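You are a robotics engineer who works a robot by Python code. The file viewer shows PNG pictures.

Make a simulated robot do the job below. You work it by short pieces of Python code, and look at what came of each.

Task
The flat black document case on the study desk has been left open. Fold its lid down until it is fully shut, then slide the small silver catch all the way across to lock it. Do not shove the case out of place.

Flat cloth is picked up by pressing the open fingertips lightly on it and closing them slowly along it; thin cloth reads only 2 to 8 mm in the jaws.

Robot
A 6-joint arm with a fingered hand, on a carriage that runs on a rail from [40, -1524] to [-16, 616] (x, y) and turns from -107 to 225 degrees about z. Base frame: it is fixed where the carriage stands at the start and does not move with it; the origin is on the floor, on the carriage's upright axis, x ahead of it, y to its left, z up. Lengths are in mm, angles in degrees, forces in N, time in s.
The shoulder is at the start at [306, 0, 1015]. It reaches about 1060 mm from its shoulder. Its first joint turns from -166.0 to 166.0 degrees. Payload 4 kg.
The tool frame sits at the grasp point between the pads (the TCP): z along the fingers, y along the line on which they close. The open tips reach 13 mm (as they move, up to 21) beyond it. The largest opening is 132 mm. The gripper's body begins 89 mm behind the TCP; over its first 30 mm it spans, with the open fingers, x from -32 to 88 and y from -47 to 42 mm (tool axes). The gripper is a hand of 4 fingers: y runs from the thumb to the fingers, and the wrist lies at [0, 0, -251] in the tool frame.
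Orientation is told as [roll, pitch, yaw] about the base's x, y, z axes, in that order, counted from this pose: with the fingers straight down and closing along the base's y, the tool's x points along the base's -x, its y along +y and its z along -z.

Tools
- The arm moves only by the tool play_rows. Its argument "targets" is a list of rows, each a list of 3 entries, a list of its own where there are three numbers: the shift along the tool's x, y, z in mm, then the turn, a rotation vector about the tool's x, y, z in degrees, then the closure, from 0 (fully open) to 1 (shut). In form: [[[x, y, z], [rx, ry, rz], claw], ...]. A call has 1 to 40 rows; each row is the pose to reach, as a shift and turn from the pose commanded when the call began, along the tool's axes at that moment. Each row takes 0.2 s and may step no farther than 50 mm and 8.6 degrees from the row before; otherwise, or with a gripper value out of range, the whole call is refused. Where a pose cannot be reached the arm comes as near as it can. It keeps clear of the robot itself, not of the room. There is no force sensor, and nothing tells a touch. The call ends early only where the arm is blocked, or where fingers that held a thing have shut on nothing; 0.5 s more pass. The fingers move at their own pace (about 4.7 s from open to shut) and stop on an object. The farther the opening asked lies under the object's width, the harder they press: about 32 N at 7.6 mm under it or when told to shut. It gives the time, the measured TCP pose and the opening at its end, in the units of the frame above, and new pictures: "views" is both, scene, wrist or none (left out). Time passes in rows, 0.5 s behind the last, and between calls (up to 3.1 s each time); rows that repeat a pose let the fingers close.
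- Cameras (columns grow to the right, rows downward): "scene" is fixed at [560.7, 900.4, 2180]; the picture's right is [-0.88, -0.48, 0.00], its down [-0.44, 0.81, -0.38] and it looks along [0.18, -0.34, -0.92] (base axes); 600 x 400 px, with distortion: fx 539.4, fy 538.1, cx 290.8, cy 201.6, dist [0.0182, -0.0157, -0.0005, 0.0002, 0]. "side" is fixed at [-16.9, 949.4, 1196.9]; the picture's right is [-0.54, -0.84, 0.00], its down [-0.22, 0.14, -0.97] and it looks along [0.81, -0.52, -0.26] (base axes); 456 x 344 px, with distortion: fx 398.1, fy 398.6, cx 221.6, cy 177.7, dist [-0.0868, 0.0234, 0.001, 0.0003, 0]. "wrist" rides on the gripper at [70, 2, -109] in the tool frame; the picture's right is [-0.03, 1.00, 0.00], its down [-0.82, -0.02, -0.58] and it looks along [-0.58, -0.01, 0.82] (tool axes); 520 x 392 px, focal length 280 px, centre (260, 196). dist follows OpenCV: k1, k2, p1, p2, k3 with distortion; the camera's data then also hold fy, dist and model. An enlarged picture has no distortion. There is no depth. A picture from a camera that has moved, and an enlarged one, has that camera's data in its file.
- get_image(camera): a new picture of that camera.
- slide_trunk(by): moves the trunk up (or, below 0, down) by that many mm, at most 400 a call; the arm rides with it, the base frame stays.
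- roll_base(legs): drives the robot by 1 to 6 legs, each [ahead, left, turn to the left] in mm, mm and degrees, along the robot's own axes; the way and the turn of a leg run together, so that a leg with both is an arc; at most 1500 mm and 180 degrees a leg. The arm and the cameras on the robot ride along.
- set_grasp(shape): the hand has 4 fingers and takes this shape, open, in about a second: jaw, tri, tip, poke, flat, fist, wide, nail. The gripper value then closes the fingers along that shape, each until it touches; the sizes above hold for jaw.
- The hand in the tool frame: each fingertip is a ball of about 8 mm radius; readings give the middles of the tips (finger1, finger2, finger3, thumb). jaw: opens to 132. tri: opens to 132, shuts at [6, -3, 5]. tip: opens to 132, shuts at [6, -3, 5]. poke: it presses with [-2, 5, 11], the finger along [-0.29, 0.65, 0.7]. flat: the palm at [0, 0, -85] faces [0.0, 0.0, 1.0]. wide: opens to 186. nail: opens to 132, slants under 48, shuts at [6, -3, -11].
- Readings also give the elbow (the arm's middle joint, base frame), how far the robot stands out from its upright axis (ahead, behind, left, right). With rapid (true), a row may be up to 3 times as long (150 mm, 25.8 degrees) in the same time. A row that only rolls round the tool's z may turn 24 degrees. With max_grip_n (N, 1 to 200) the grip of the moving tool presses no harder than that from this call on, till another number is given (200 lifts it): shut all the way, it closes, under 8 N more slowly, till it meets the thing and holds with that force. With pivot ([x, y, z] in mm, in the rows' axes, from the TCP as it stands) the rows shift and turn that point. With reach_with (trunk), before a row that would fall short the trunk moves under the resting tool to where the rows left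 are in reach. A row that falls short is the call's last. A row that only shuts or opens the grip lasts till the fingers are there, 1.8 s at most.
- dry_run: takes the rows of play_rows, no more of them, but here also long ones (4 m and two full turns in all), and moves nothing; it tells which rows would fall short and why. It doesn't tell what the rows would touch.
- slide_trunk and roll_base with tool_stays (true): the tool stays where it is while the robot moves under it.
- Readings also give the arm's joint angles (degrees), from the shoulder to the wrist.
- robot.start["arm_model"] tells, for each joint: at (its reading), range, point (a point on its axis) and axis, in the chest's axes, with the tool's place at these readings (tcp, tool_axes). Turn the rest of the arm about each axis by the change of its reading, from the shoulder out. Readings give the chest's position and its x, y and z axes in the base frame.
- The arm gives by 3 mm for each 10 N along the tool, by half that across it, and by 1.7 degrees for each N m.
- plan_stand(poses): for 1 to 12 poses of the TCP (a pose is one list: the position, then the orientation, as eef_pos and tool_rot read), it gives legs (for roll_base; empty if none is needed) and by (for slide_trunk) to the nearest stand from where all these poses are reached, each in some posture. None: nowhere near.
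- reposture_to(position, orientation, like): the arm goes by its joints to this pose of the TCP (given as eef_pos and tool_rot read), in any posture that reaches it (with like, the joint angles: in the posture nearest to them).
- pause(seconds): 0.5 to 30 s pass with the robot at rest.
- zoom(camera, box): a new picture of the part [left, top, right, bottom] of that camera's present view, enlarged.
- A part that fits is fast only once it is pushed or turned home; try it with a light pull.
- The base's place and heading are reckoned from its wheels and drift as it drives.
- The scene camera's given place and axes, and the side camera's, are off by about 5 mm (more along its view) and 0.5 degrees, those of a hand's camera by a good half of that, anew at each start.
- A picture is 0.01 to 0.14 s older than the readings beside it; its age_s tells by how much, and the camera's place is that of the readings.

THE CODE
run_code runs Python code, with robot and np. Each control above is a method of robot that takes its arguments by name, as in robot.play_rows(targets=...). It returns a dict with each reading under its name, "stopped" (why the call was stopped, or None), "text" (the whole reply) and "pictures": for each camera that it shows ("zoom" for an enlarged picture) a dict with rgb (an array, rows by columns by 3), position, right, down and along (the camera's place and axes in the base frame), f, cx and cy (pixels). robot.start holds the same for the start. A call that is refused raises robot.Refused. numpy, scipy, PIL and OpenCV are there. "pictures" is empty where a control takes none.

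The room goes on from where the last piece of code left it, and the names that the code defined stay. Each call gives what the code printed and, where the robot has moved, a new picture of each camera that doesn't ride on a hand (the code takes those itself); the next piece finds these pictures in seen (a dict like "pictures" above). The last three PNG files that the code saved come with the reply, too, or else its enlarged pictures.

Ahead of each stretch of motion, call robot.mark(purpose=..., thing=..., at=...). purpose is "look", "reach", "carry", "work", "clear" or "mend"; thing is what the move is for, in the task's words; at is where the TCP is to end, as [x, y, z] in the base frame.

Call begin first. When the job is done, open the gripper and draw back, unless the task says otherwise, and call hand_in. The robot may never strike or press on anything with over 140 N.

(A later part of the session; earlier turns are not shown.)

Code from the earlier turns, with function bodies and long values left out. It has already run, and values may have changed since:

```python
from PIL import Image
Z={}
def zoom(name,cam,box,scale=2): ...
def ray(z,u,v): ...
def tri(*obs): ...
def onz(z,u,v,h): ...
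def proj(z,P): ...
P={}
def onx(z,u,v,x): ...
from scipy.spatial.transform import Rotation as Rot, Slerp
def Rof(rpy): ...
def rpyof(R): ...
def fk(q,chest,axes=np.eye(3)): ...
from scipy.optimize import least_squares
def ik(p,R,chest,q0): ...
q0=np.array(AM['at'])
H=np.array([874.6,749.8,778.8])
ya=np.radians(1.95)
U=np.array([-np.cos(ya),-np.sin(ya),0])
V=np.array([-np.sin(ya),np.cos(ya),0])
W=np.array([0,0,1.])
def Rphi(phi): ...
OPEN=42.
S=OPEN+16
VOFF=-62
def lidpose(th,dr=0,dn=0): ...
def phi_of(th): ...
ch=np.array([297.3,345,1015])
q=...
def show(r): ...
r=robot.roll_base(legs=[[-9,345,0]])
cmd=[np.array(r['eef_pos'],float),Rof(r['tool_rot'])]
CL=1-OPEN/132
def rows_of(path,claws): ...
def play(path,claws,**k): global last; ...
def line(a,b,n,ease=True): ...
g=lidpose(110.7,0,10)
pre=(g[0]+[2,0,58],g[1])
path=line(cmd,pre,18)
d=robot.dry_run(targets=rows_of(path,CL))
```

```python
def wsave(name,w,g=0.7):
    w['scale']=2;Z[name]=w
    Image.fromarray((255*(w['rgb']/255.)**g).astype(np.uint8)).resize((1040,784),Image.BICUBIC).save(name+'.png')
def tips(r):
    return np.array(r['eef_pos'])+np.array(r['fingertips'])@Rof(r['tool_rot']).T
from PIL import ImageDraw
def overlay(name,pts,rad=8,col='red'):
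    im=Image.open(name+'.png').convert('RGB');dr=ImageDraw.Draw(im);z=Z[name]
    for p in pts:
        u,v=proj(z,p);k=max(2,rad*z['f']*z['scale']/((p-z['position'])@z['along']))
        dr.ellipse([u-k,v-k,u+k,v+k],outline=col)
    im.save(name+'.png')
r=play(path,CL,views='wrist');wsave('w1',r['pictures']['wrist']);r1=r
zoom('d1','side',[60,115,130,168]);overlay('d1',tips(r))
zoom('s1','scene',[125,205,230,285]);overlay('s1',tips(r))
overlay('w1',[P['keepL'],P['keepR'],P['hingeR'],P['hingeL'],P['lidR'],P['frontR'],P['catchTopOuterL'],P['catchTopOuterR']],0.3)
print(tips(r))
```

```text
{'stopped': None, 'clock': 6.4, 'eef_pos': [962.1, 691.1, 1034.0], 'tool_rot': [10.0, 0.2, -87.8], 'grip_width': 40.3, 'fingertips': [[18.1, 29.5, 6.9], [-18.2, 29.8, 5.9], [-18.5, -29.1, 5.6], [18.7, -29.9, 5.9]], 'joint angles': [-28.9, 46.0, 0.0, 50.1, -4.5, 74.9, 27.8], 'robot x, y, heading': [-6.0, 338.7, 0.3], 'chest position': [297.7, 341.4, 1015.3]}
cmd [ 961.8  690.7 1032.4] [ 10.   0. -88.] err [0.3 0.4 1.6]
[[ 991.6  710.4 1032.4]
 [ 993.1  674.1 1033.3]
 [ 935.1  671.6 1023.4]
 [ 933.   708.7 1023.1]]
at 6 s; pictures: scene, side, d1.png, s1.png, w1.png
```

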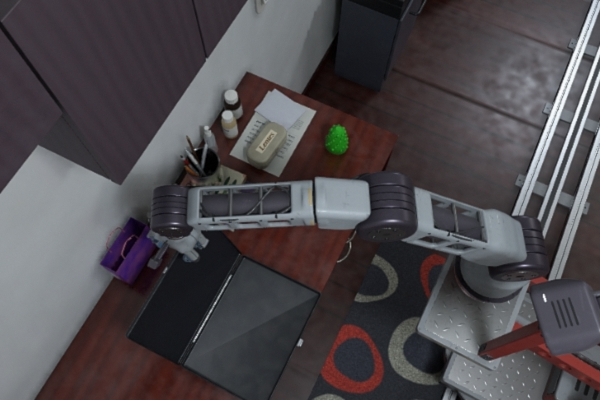

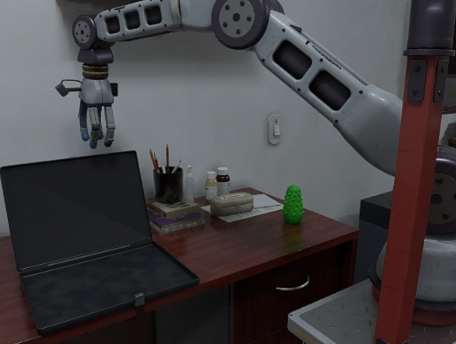

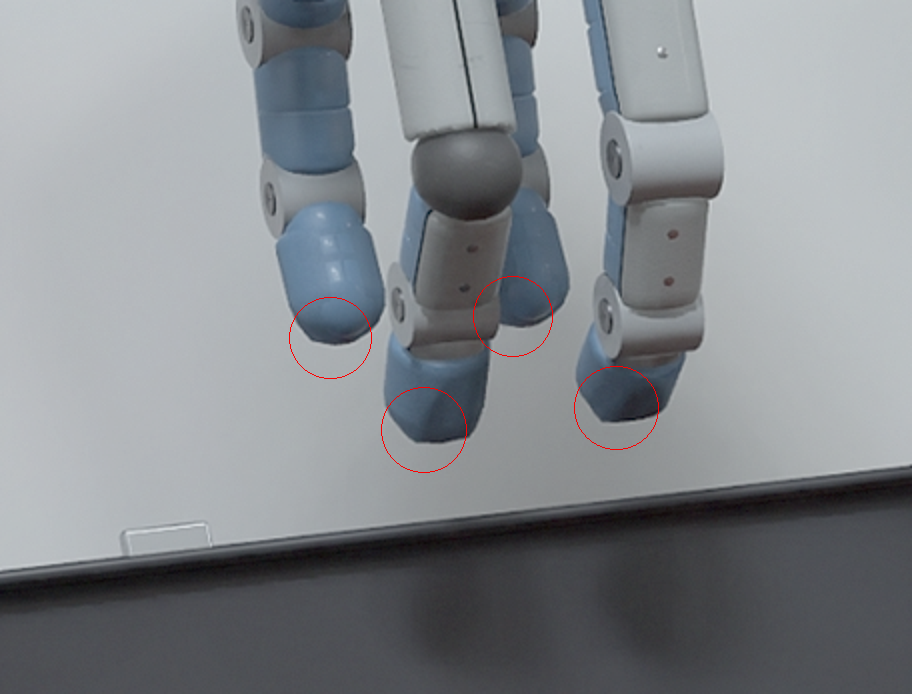

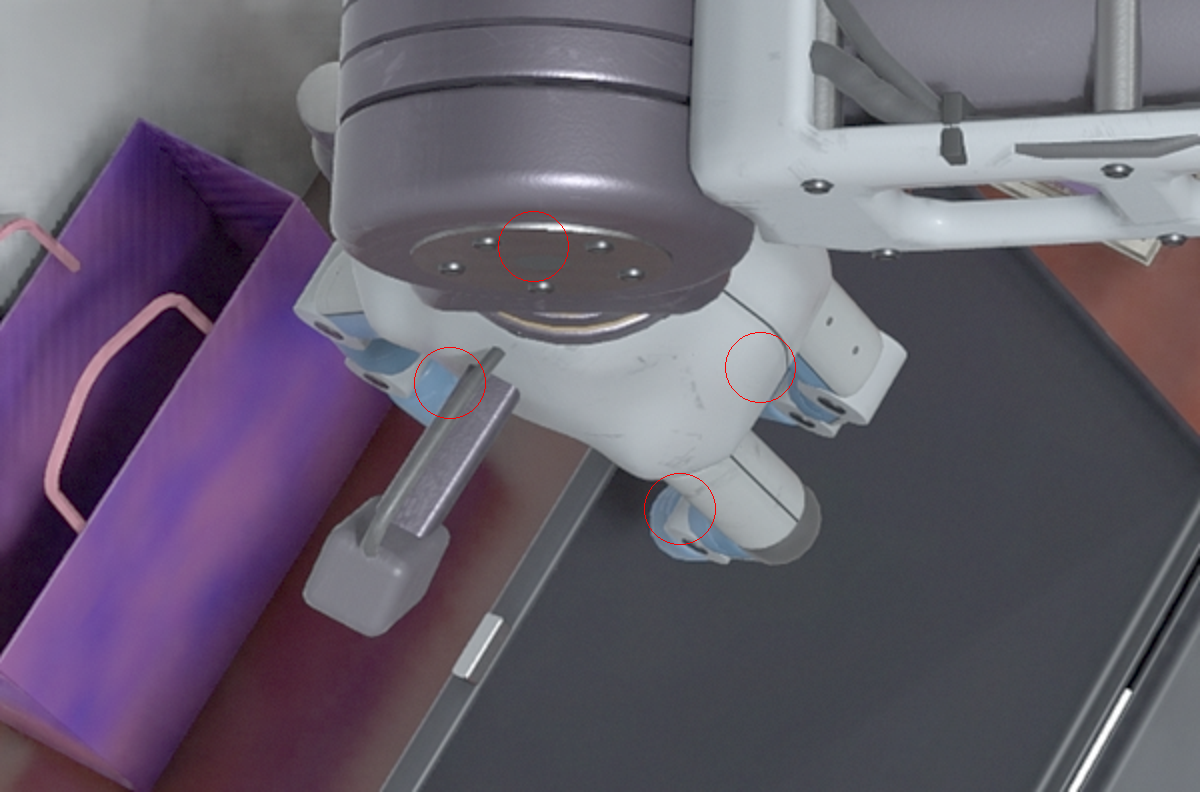

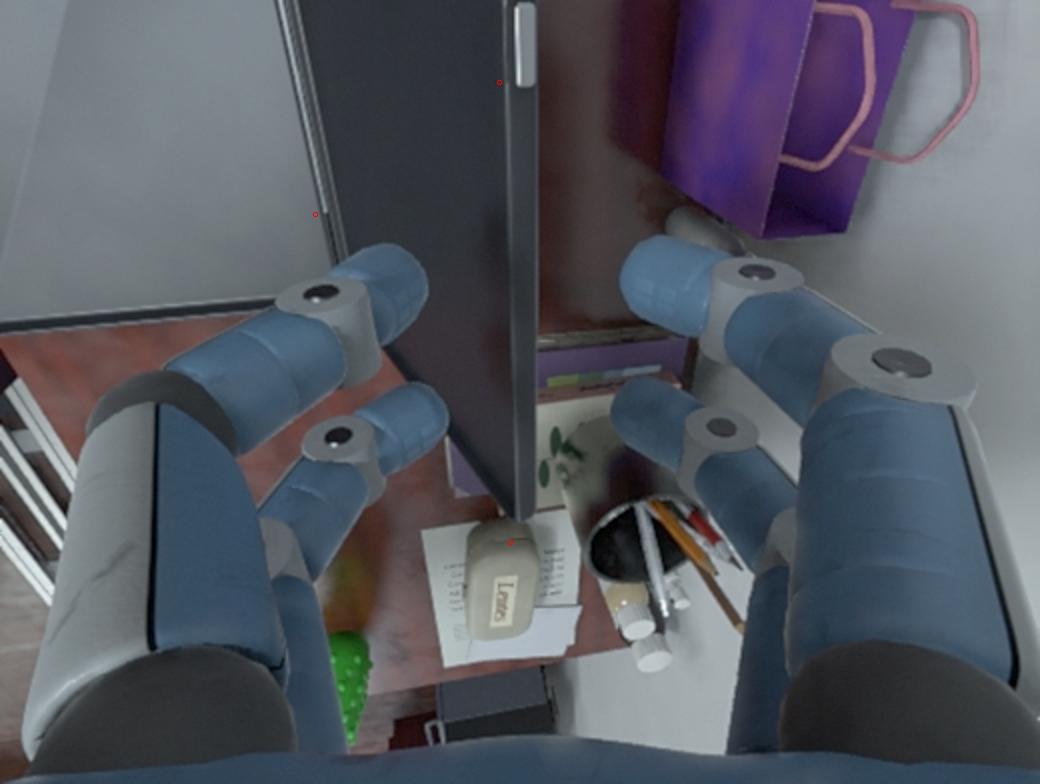

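```python
zoom('w1a','wrist',[130,0,390,196]);overlay('w1a',tips(r))
zoom('w1b','wrist',[130,100,390,296]);overlay('w1b',tips(r))
obs=[('keepR',(517,85)),('hingeR',(326,212)),('lidR',(518,519))]
s=least_squares(lambda d:np.concatenate([proj('w1',P[k]+d)-uv for k,uv in obs]),np.zeros(3));print(s.x,s.fun)
print(Z['w1']['position'],Z['w1a']['position'],Rof(r['tool_rot']).T@(Z['w1']['position']-r['eef_pos']))
```

```text
[  5.6  -1.8 -12.6] [-1.5  0.1  1.5 -1.1  1.6  0.6]
[ 941.1  758.6 1139. ] [ 941.1  758.6 1139. ] [  68.6    0.1 -106.4]
at 6 s; pictures: w1a.png, w1b.png
```

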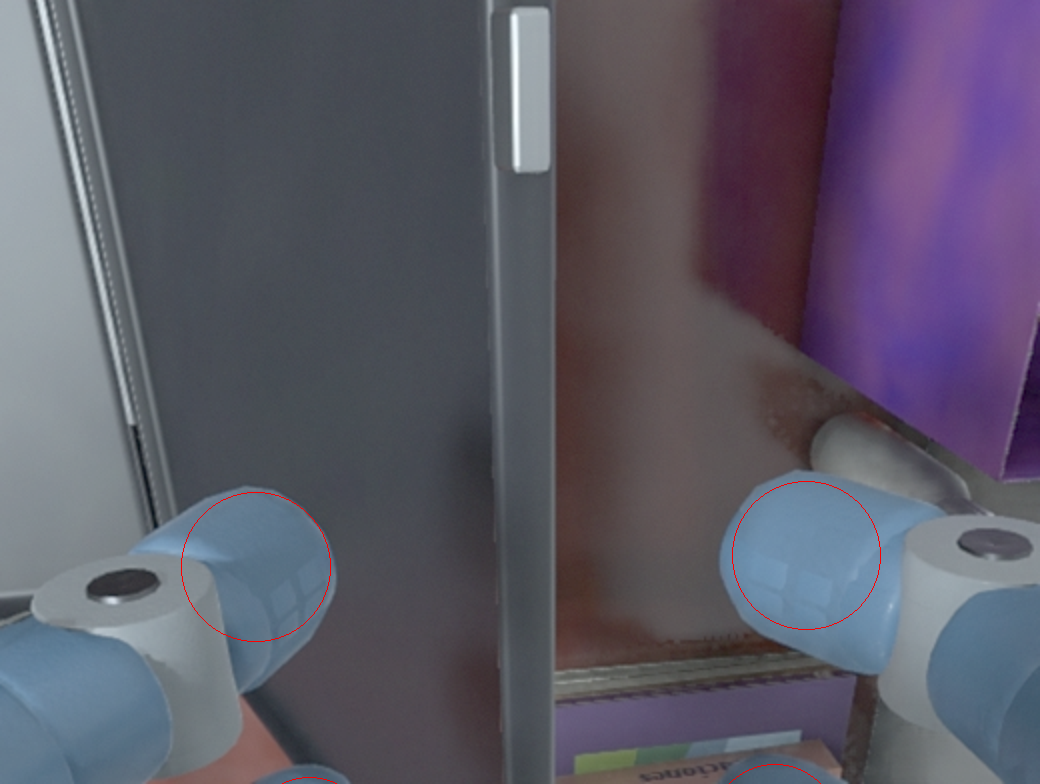

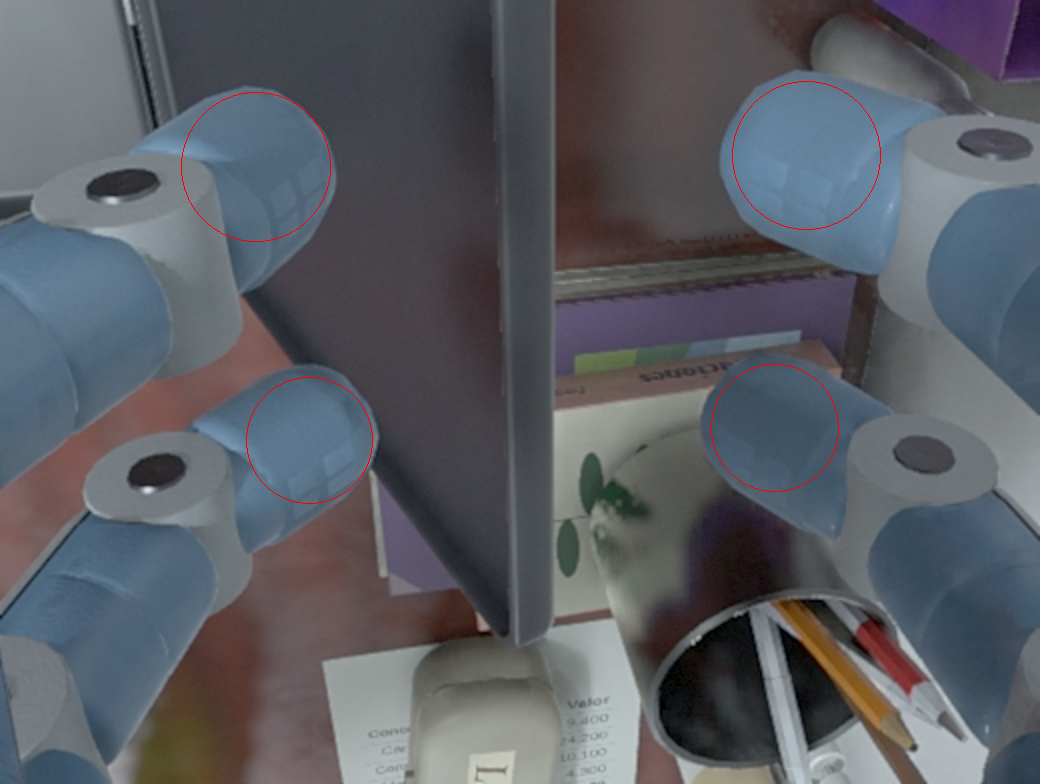

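```python
H0=H.copy();OFF=np.array([4.5,-1.5,-9.5]);H=H0+OFF
g=lidpose(110.7,0,9)
robot.mark(purpose='reach',thing='lid of the document case',at=[float(x) for x in g[0]])
a=cmd[0].copy()
path=[(a+(g[0]-a)*t,g[1]) for t in (0.12,0.38,0.68,0.92)]+[lidpose(110.7,0,5),lidpose(110.3),lidpose(108.3),lidpose(105.8),lidpose(103.5),lidpose(102)]
robot.mark(purpose='work',thing='lid of the document case',at=[float(x) for x in lidpose(0)[0]])
r=play(path,CL,views='wrist');wsave('w2',r['pictures']['wrist']);r2=r
zoom('d2','side',[0,140,215,344],3);overlay('d2',[P[k] for k in P],0.3)
zoom('s_catch2','scene',[275,325,325,360]);overlay('s_catch2',[P[k] for k in P],0.3)
```

```text
{'stopped': None, 'clock': 8.8, 'eef_pos': [921.0, 688.7, 978.3], 'tool_rot': [11.6, -0.3, -87.9], 'grip_width': 41.7, 'fingertips': [[17.6, 30.6, 5.4], [-18.5, 29.9, 5.3], [-18.5, -29.1, 5.6], [18.7, -29.9, 5.9]], 'joint angles': [-30.9, 39.7, 0.0, 70.3, -6.7, 60.0, 31.8], 'robot x, y, heading': [-6.0, 338.7, 0.3], 'chest position': [297.7, 341.4, 1015.3]}
cmd [921.5 687.7 979.3] [ 11.7   0.  -88.1] err [-0.5  1.  -1. ]
at 9 s; pictures: scene, side, w2.png, d2.png, s_catch2.png
```

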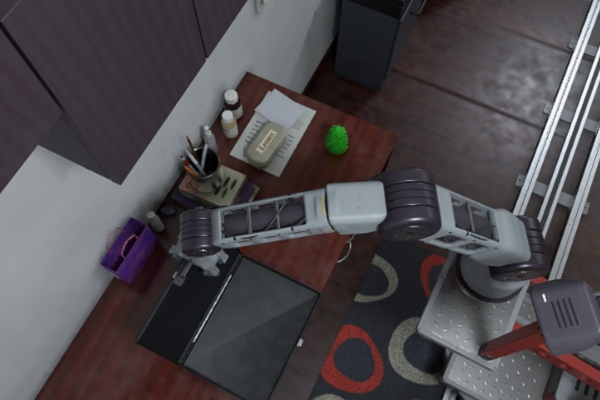

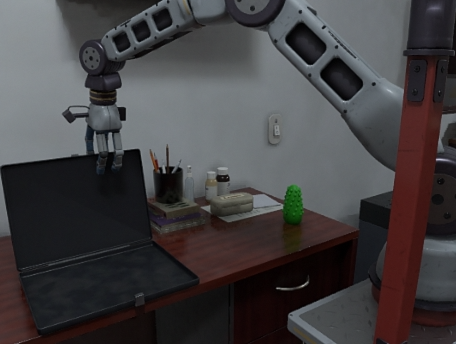

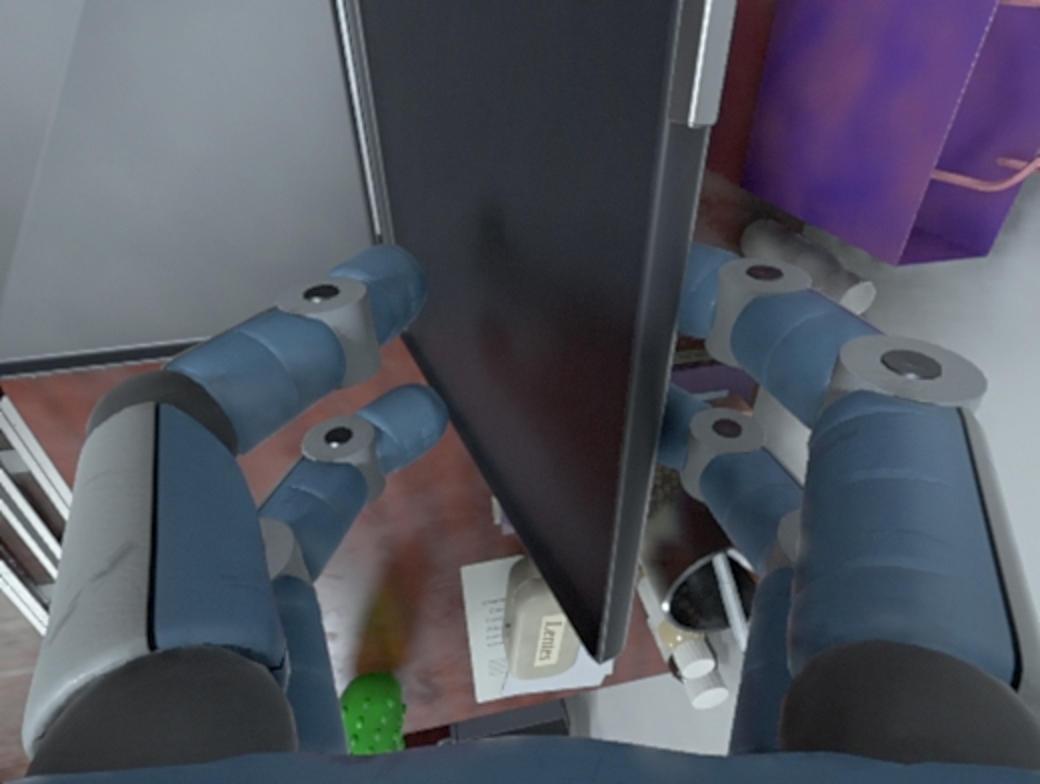

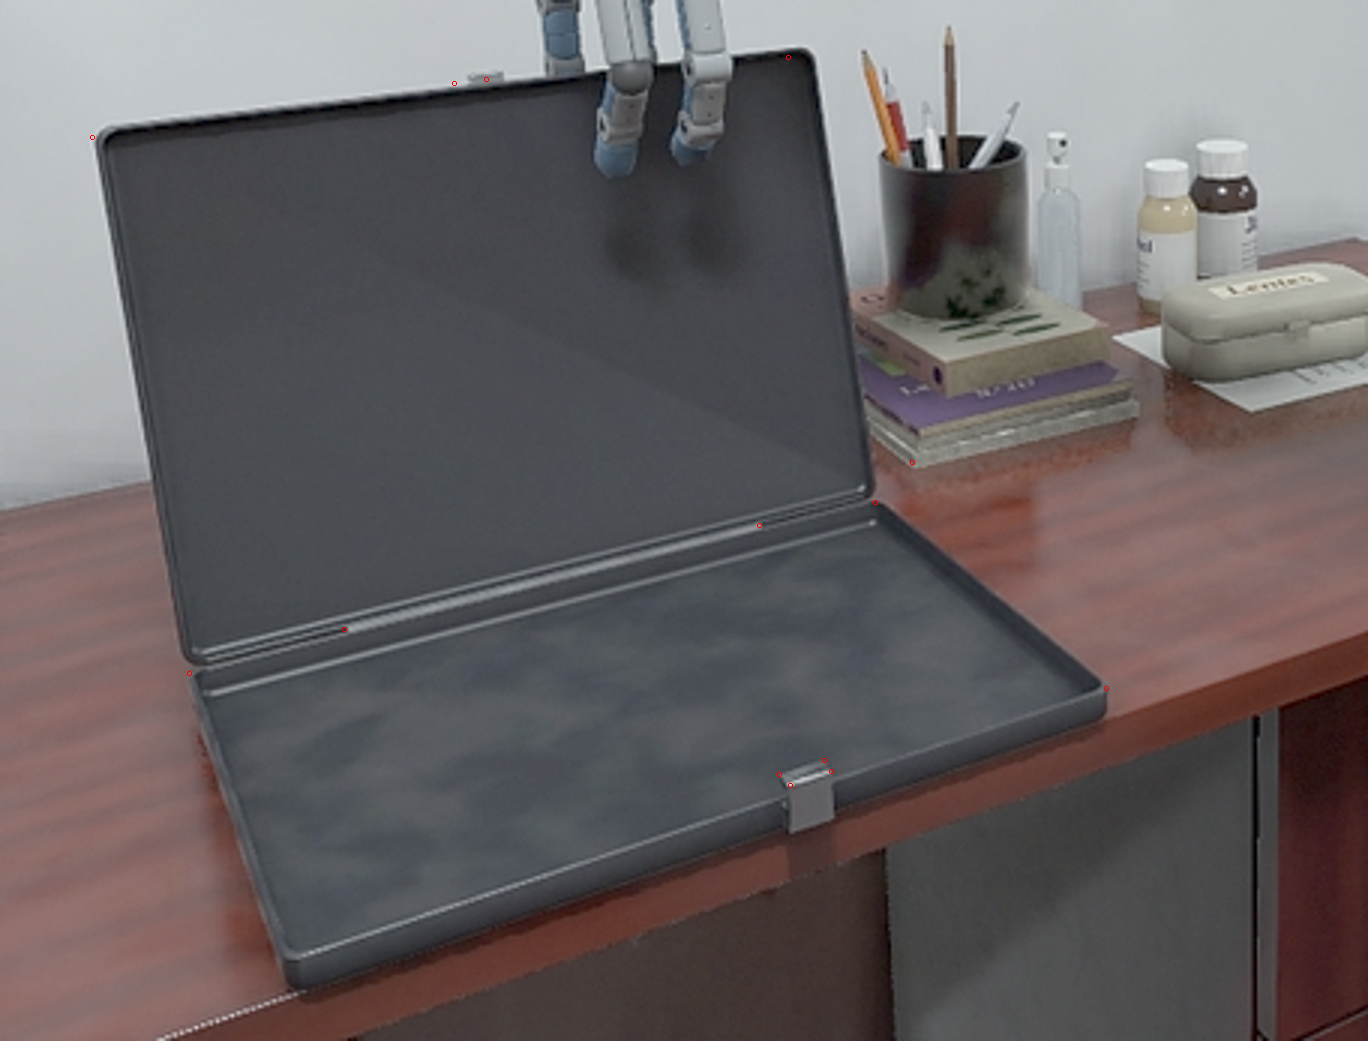

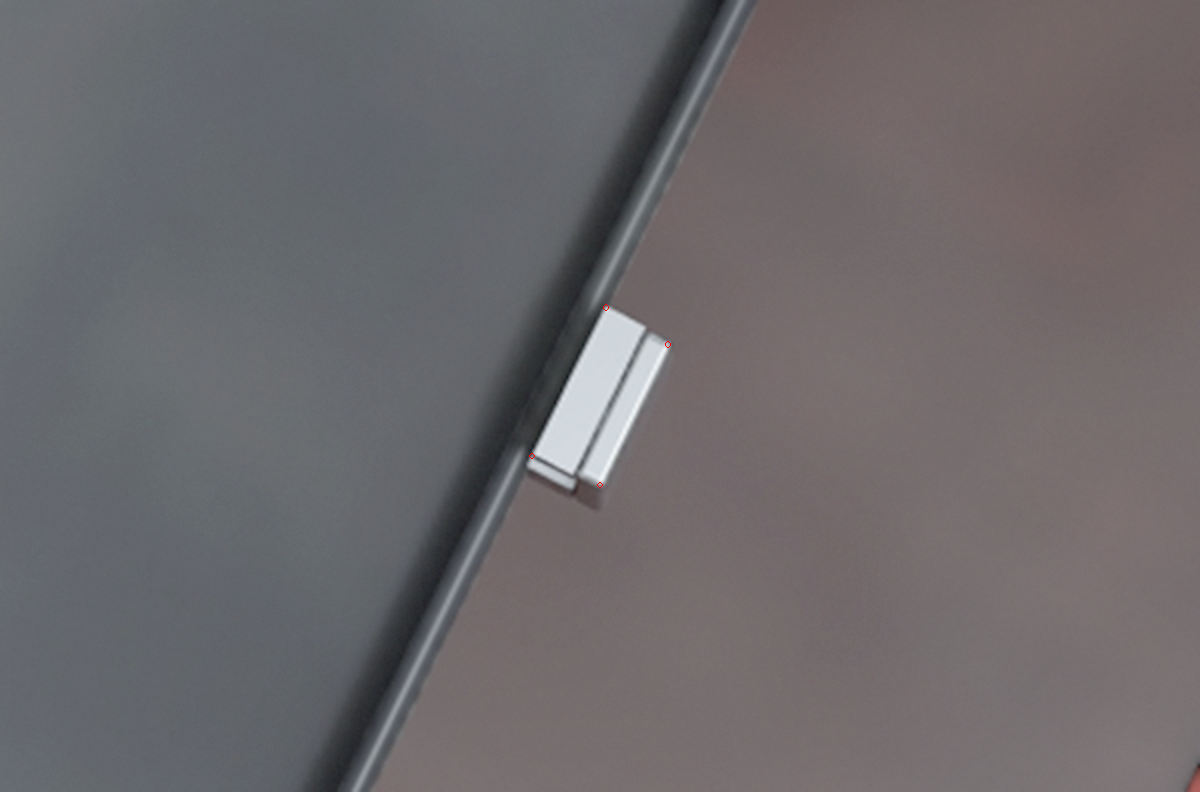

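```python
n=20;s=np.arange(1,n+1)/n;s=0.3*s+0.7*s*s*(3-2*s)
path=[lidpose(102+(25-102)*t) for t in s]
d=robot.dry_run(targets=rows_of(path+[lidpose(t) for t in (20,15,10,5,0)],CL));print(d['text'])
assert 'every row' in d['text']
r=play(path,CL,views='wrist');wsave('w3',r['pictures']['wrist']);r3=r
overlay('w3',[P[k]+OFF for k in ('catchTopInnerL','catchTopInnerR','catchTopOuterL','catchTopOuterR','frontR')],0.2)
zoom('d3','side',[70,190,230,330],2);overlay('d3',tips(r)-OFF)
zoom('s3','scene',[235,280,355,360]);overlay('s3',[P[k] for k in P],0.3);overlay('s3',tips(r)-OFF)
```

```text
every row is in reach
fingertips at the last pose, as now bent (base frame): [[661.0, 696.0, 786.0], [663.0, 660.0, 786.0], [613.0, 659.0, 754.0], [611.0, 695.0, 753.0]]
{'stopped': None, 'clock': 13.2, 'eef_pos': [663.5, 679.6, 864.1], 'tool_rot': [31.9, 0.0, -87.9], 'grip_width': 43.2, 'fingertips': [[17.6, 29.1, 5.0], [-18.2, 28.5, 5.5], [-17.9, -29.7, 5.3], [17.5, -28.7, 4.9]], 'joint angles': [-54.8, 22.1, 0.0, 130.3, -75.2, 25.8, 122.0], 'robot x, y, heading': [-6.0, 338.7, 0.3], 'chest position': [297.7, 341.5, 1015.3]}
cmd [663.7 678.9 865.7] [ 32.    0.  -88.1] err [-0.2  0.7 -1.6]
at 13 s; pictures: scene, side, w3.png, d3.png, s3.png
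```

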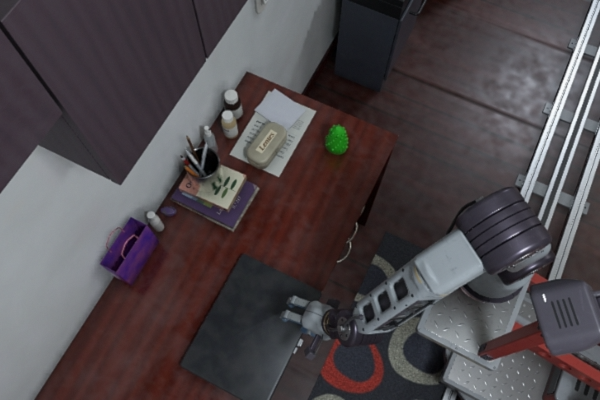

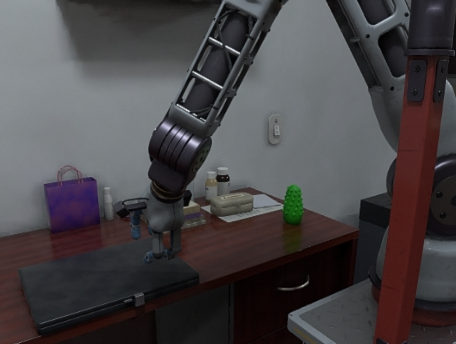

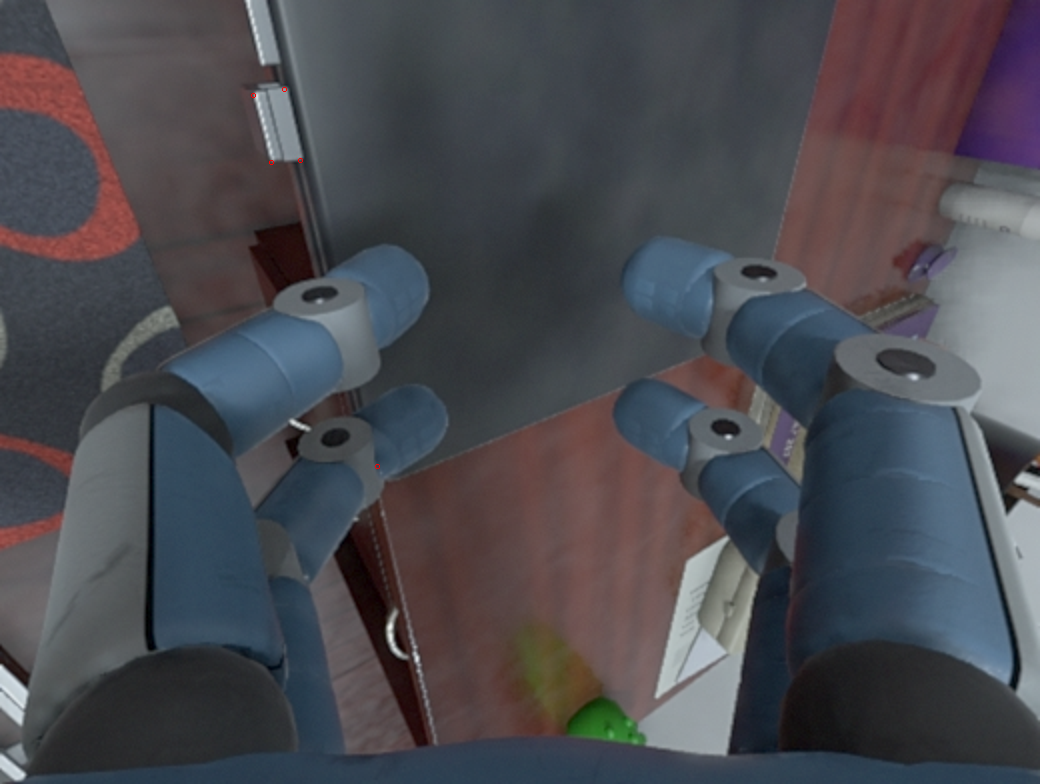

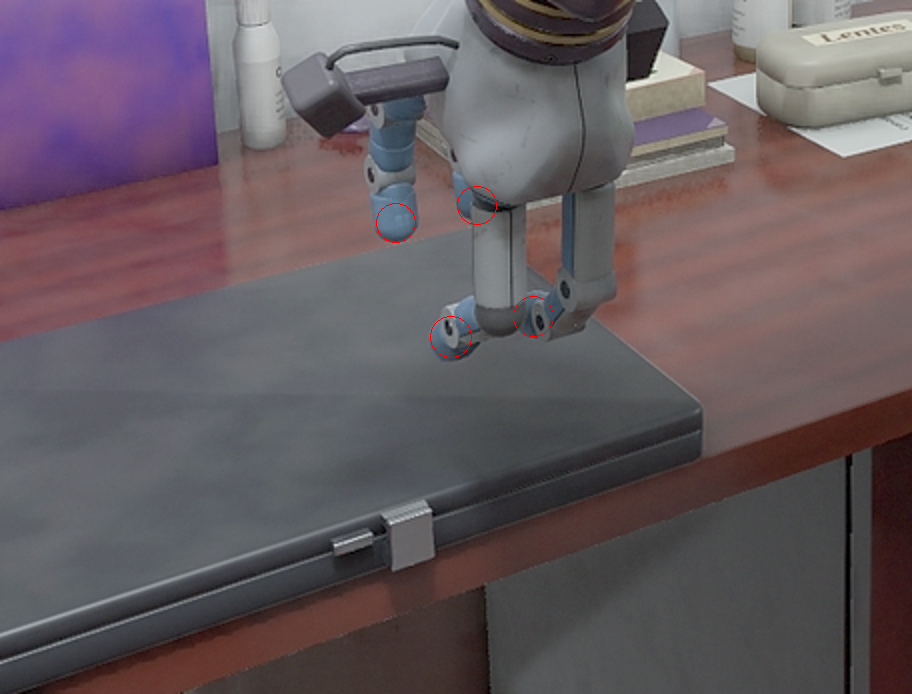

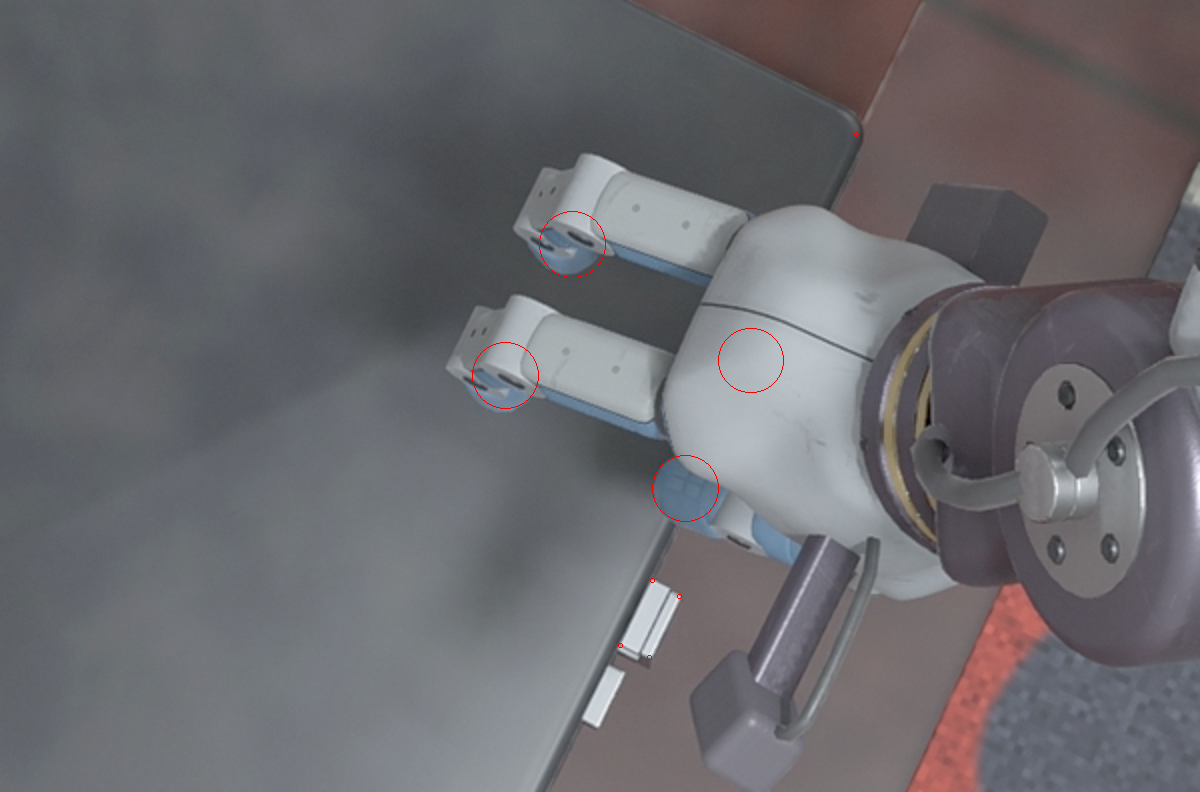

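```python
zoom('d_catch3','side',[112,283,157,317])
zoom('d_left','side',[10,260,110,340])
zoom('w3c','wrist',[80,0,210,100])
```

```text
at 13 s; pictures: d_catch3.png, d_left.png, w3c.png
```

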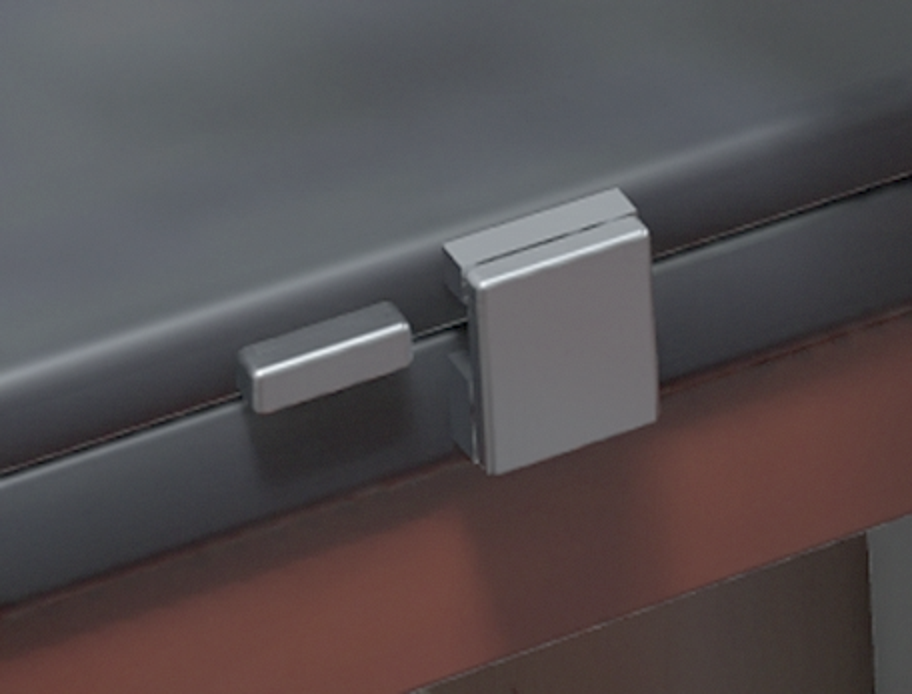

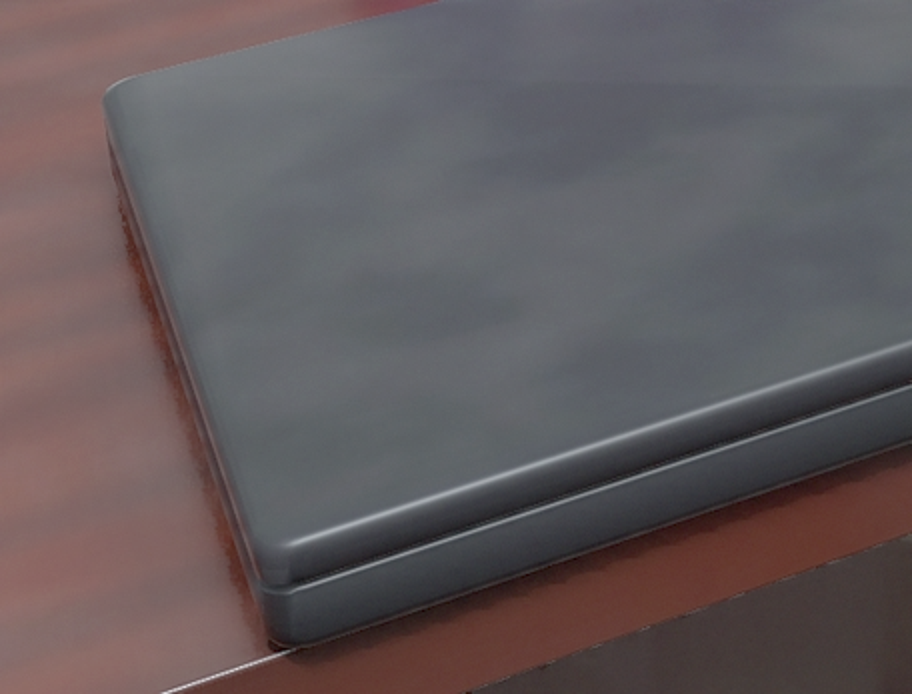

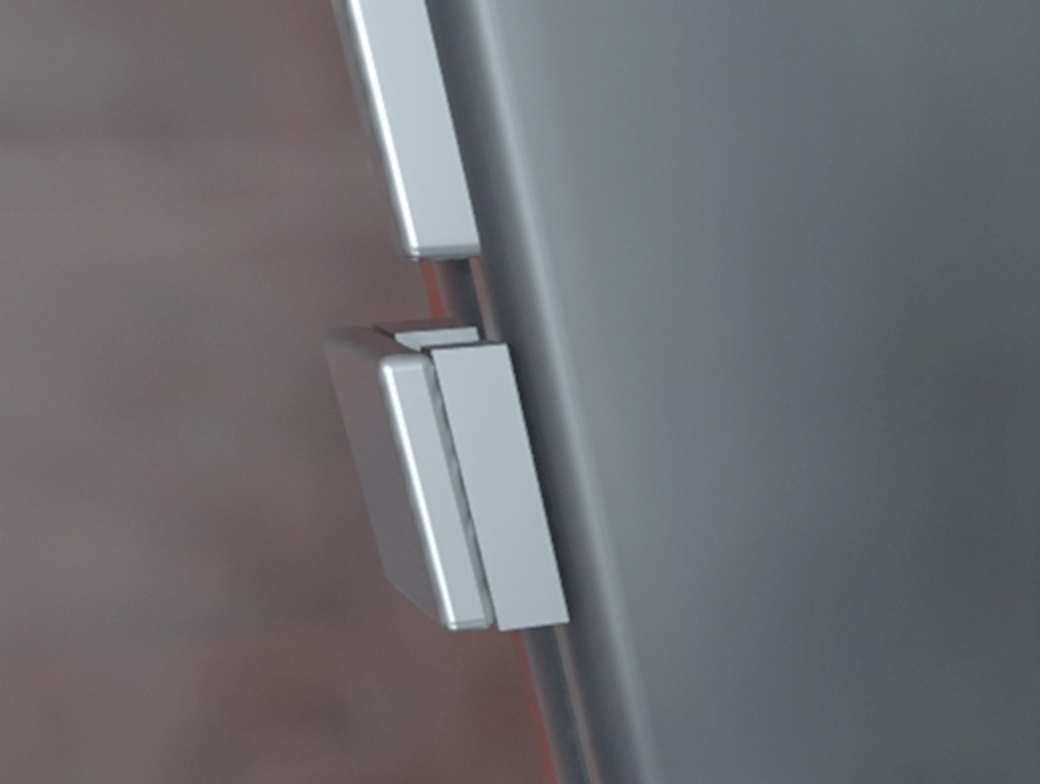

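```python
obs=[('catchTopInnerL',(509,344)),('catchTopInnerR',(569,622)),('catchTopOuterL',(383,362)),('catchTopOuterR',(447,630))]
s=least_squares(lambda d:np.concatenate([proj('w3c',P[k]+[d[0],d[1],-9.5])-uv for k,uv in obs]),np.zeros(2));print(s.x,s.fun)
B=np.c_[U,V,W]
def uvw(p): return B.T@(p-H)
for k,uv in obs: print(k,uvw(onz('w3c',*uv,778.2)))
cin=uvw(onz('w3c',569,622,778.2))
RC=Rphi(32);TH=np.array(r3['fingertips'][3])
def thumb_at(u,v,w): return (H+B@np.array([u,v,w])-RC@TH,RC)
print('thumb now',uvw(tips(r3)[3]))
a=uvw(cmd[0]+cmd[1]@TH);b=np.array([cin[0]+11,cin[1]-16,-1.0]);c=np.array([b[0]+4,b[1],40]);print(a,b)
n=8;s=np.arange(1,n+1)/n;s=s*s*(3-2*s)
pts_=[(1-t)**2*a+2*t*(1-t)*c+t*t*b for t in s];print(np.array(pts_))
path=[thumb_at(*p) for p in pts_]
robot.mark(purpose='reach',thing='silver catch',at=[float(x) for x in path[-1][0]])
r=play(path,CL,views='wrist');r4=r;wsave('w4',r['pictures']['wrist']);print('thumb',uvw(tips(r)[3]))
zoom('w4c','wrist',[110,30,290,180]);overlay('w4c',tips(r));overlay('w4c',[onz('w3c',*uv,778.2) for k,uv in obs],0.1)
zoom('d4','side',[112,275,172,320]);overlay('d4',tips(r)-OFF)
zoom('s4','scene',[275,320,325,355]);overlay('s4',tips(r)-OFF)
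```

```text
[ 5.1 -1.1] [-4.6 -1.6 -0.5 -0.5 -1.2  1.9  6.6  0.2]
catchTopInnerL [237.9 -11.2   8.9]
catchTopInnerR [238.2 -29.3   8.9]
catchTopOuterL [246.3 -11.5   8.9]
catchTopOuterR [246.7 -28.6   8.9]
thumb now [239.6 -43.9  75.5]
[239.4 -44.5  77. ] [249.2 -45.3  -1. ]
[[240.5 -44.6  73.9]
 [243.3 -44.7  65.4]
 [246.4 -44.9  53.2]
 [248.8 -45.1  39. ]
 [250.  -45.2  24.5]
 [250.  -45.2  11.7]
 [249.5 -45.3   2.5]
 [249.2 -45.3  -1. ]]
{'stopped': None, 'clock': 15.1, 'eef_pos': [653.3, 677.5, 786.3], 'tool_rot': [31.8, -0.1, -88.0], 'grip_width': 43.2, 'fingertips': [[17.6, 29.1, 5.0], [-18.2, 28.5, 5.5], [-17.9, -29.7, 5.3], [17.5, -28.7, 4.9]], 'joint angles': [-55.7, 32.4, 0.0, 132.1, -99.3, 25.6, 149.7], 'robot x, y, heading': [-6.1, 338.7, 0.3], 'chest position': [297.8, 341.5, 1015.3]}
cmd [653.9 677.8 787.7] [ 32.    0.  -88.1] err [-0.6 -0.3 -1.4]
thumb [249.9 -45.6  -2.3]
at 15 s; pictures: scene, side, w4c.png, d4.png, s4.png
```

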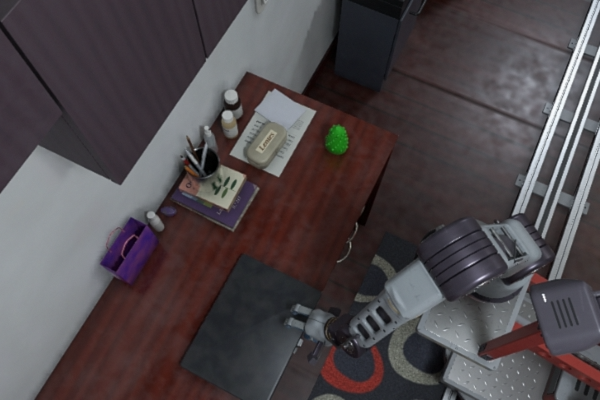

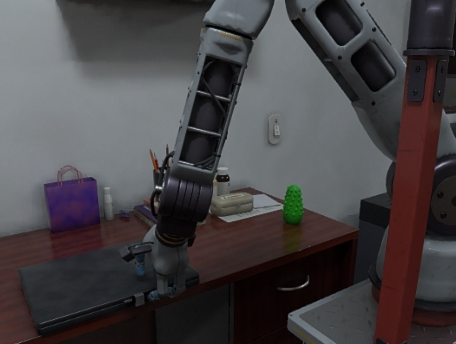

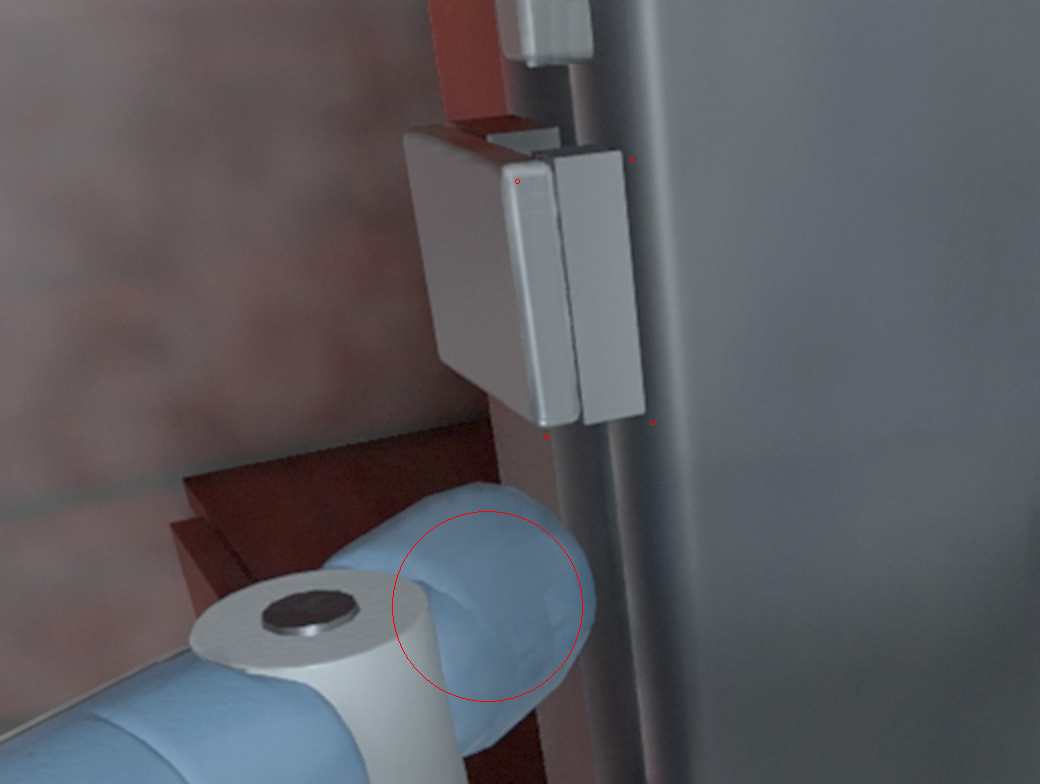

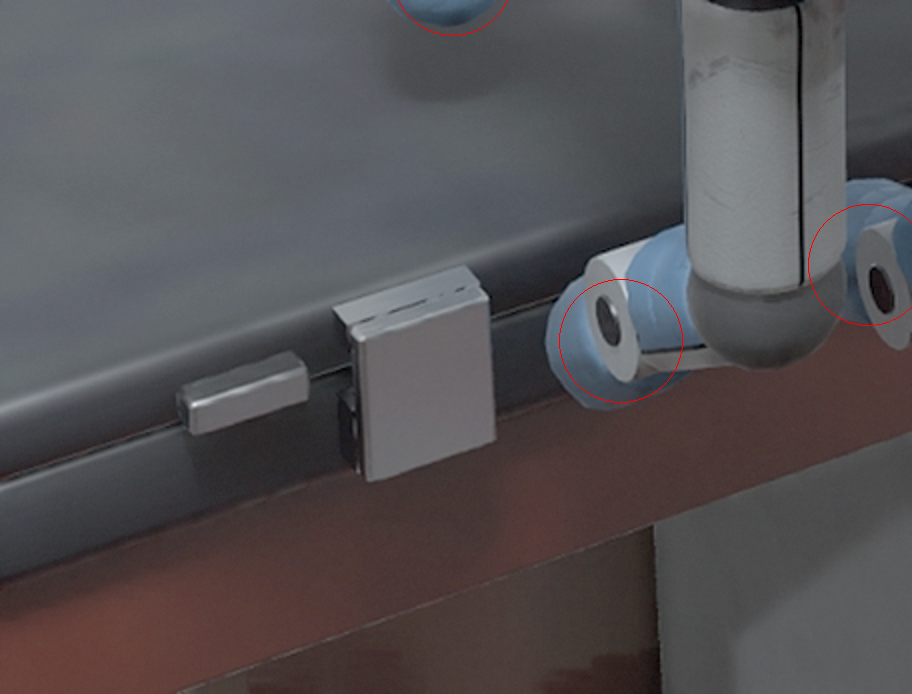

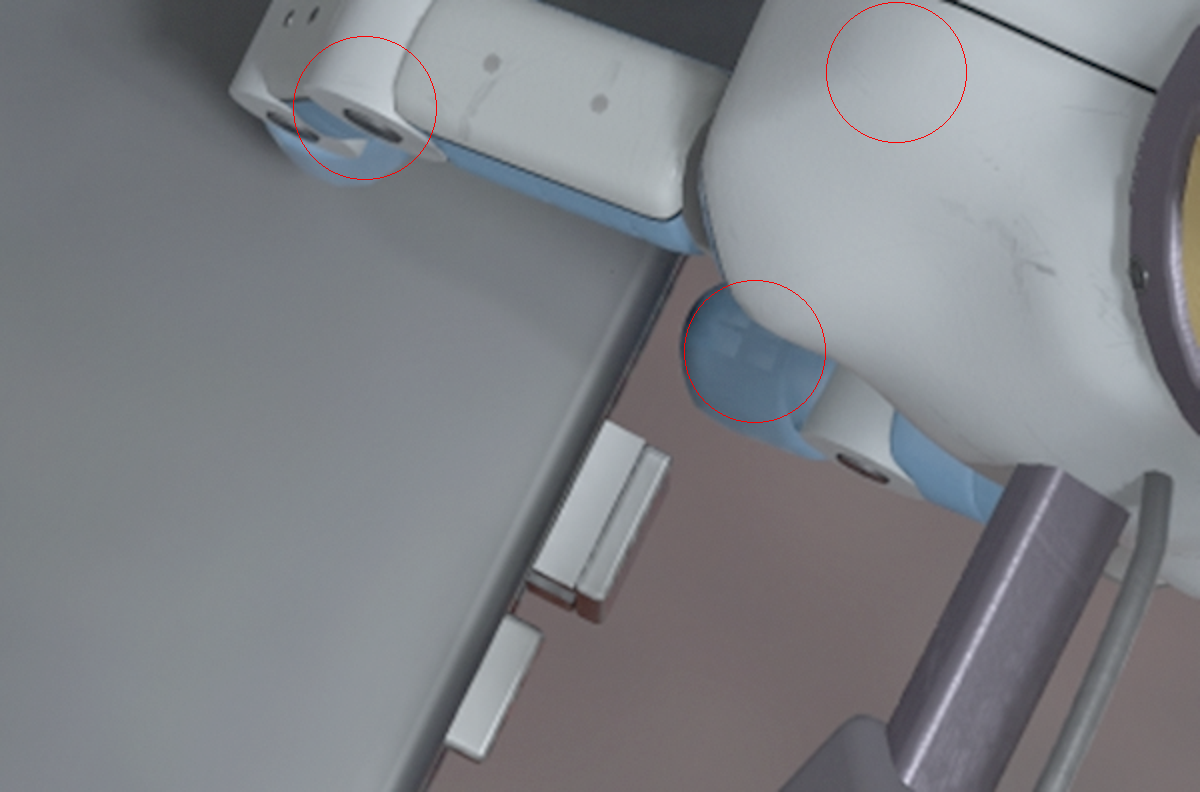

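```python
u1=b[0]-2.6
path=[thumb_at(b[0]-1.6,b[1]+1.5,-0.3),thumb_at(u1,b[1]+4,0)]+[thumb_at(u1,b[1]+dv,0) for dv in (7,10,13.5,17,20.5,24,27,29.5)]
robot.mark(purpose='work',thing='silver catch',at=[float(x) for x in path[-1][0]])
r=play(path,CL);r5=r;print('thumb',uvw(tips(r)[3]))
zoom('w5c','wrist',[110,30,290,180])
zoom('d5','side',[112,275,172,320])
zoom('s5','scene',[275,320,325,355])
```

```text
{'stopped': None, 'clock': 17.6, 'eef_pos': [655.6, 706.7, 787.6], 'tool_rot': [31.8, -0.1, -87.9], 'grip_width': 41.6, 'fingertips': [[17.6, 29.1, 5.0], [-18.2, 28.5, 5.5], [-17.9, -29.7, 5.3], [17.7, -28.3, 5.0]], 'joint angles': [-57.8, 33.9, 0.0, 127.8, -91.7, 25.9, 143.3], 'robot x, y, heading': [-6.0, 338.7, 0.3], 'chest position': [297.7, 341.4, 1015.3]}
cmd [655.5 707.4 788.7] [ 32.    0.  -88.1] err [ 0.1 -0.7 -1.1]
thumb [246.2 -16.4  -0.9]
at 18 s; pictures: scene, side, w5c.png, d5.png, s5.png
```

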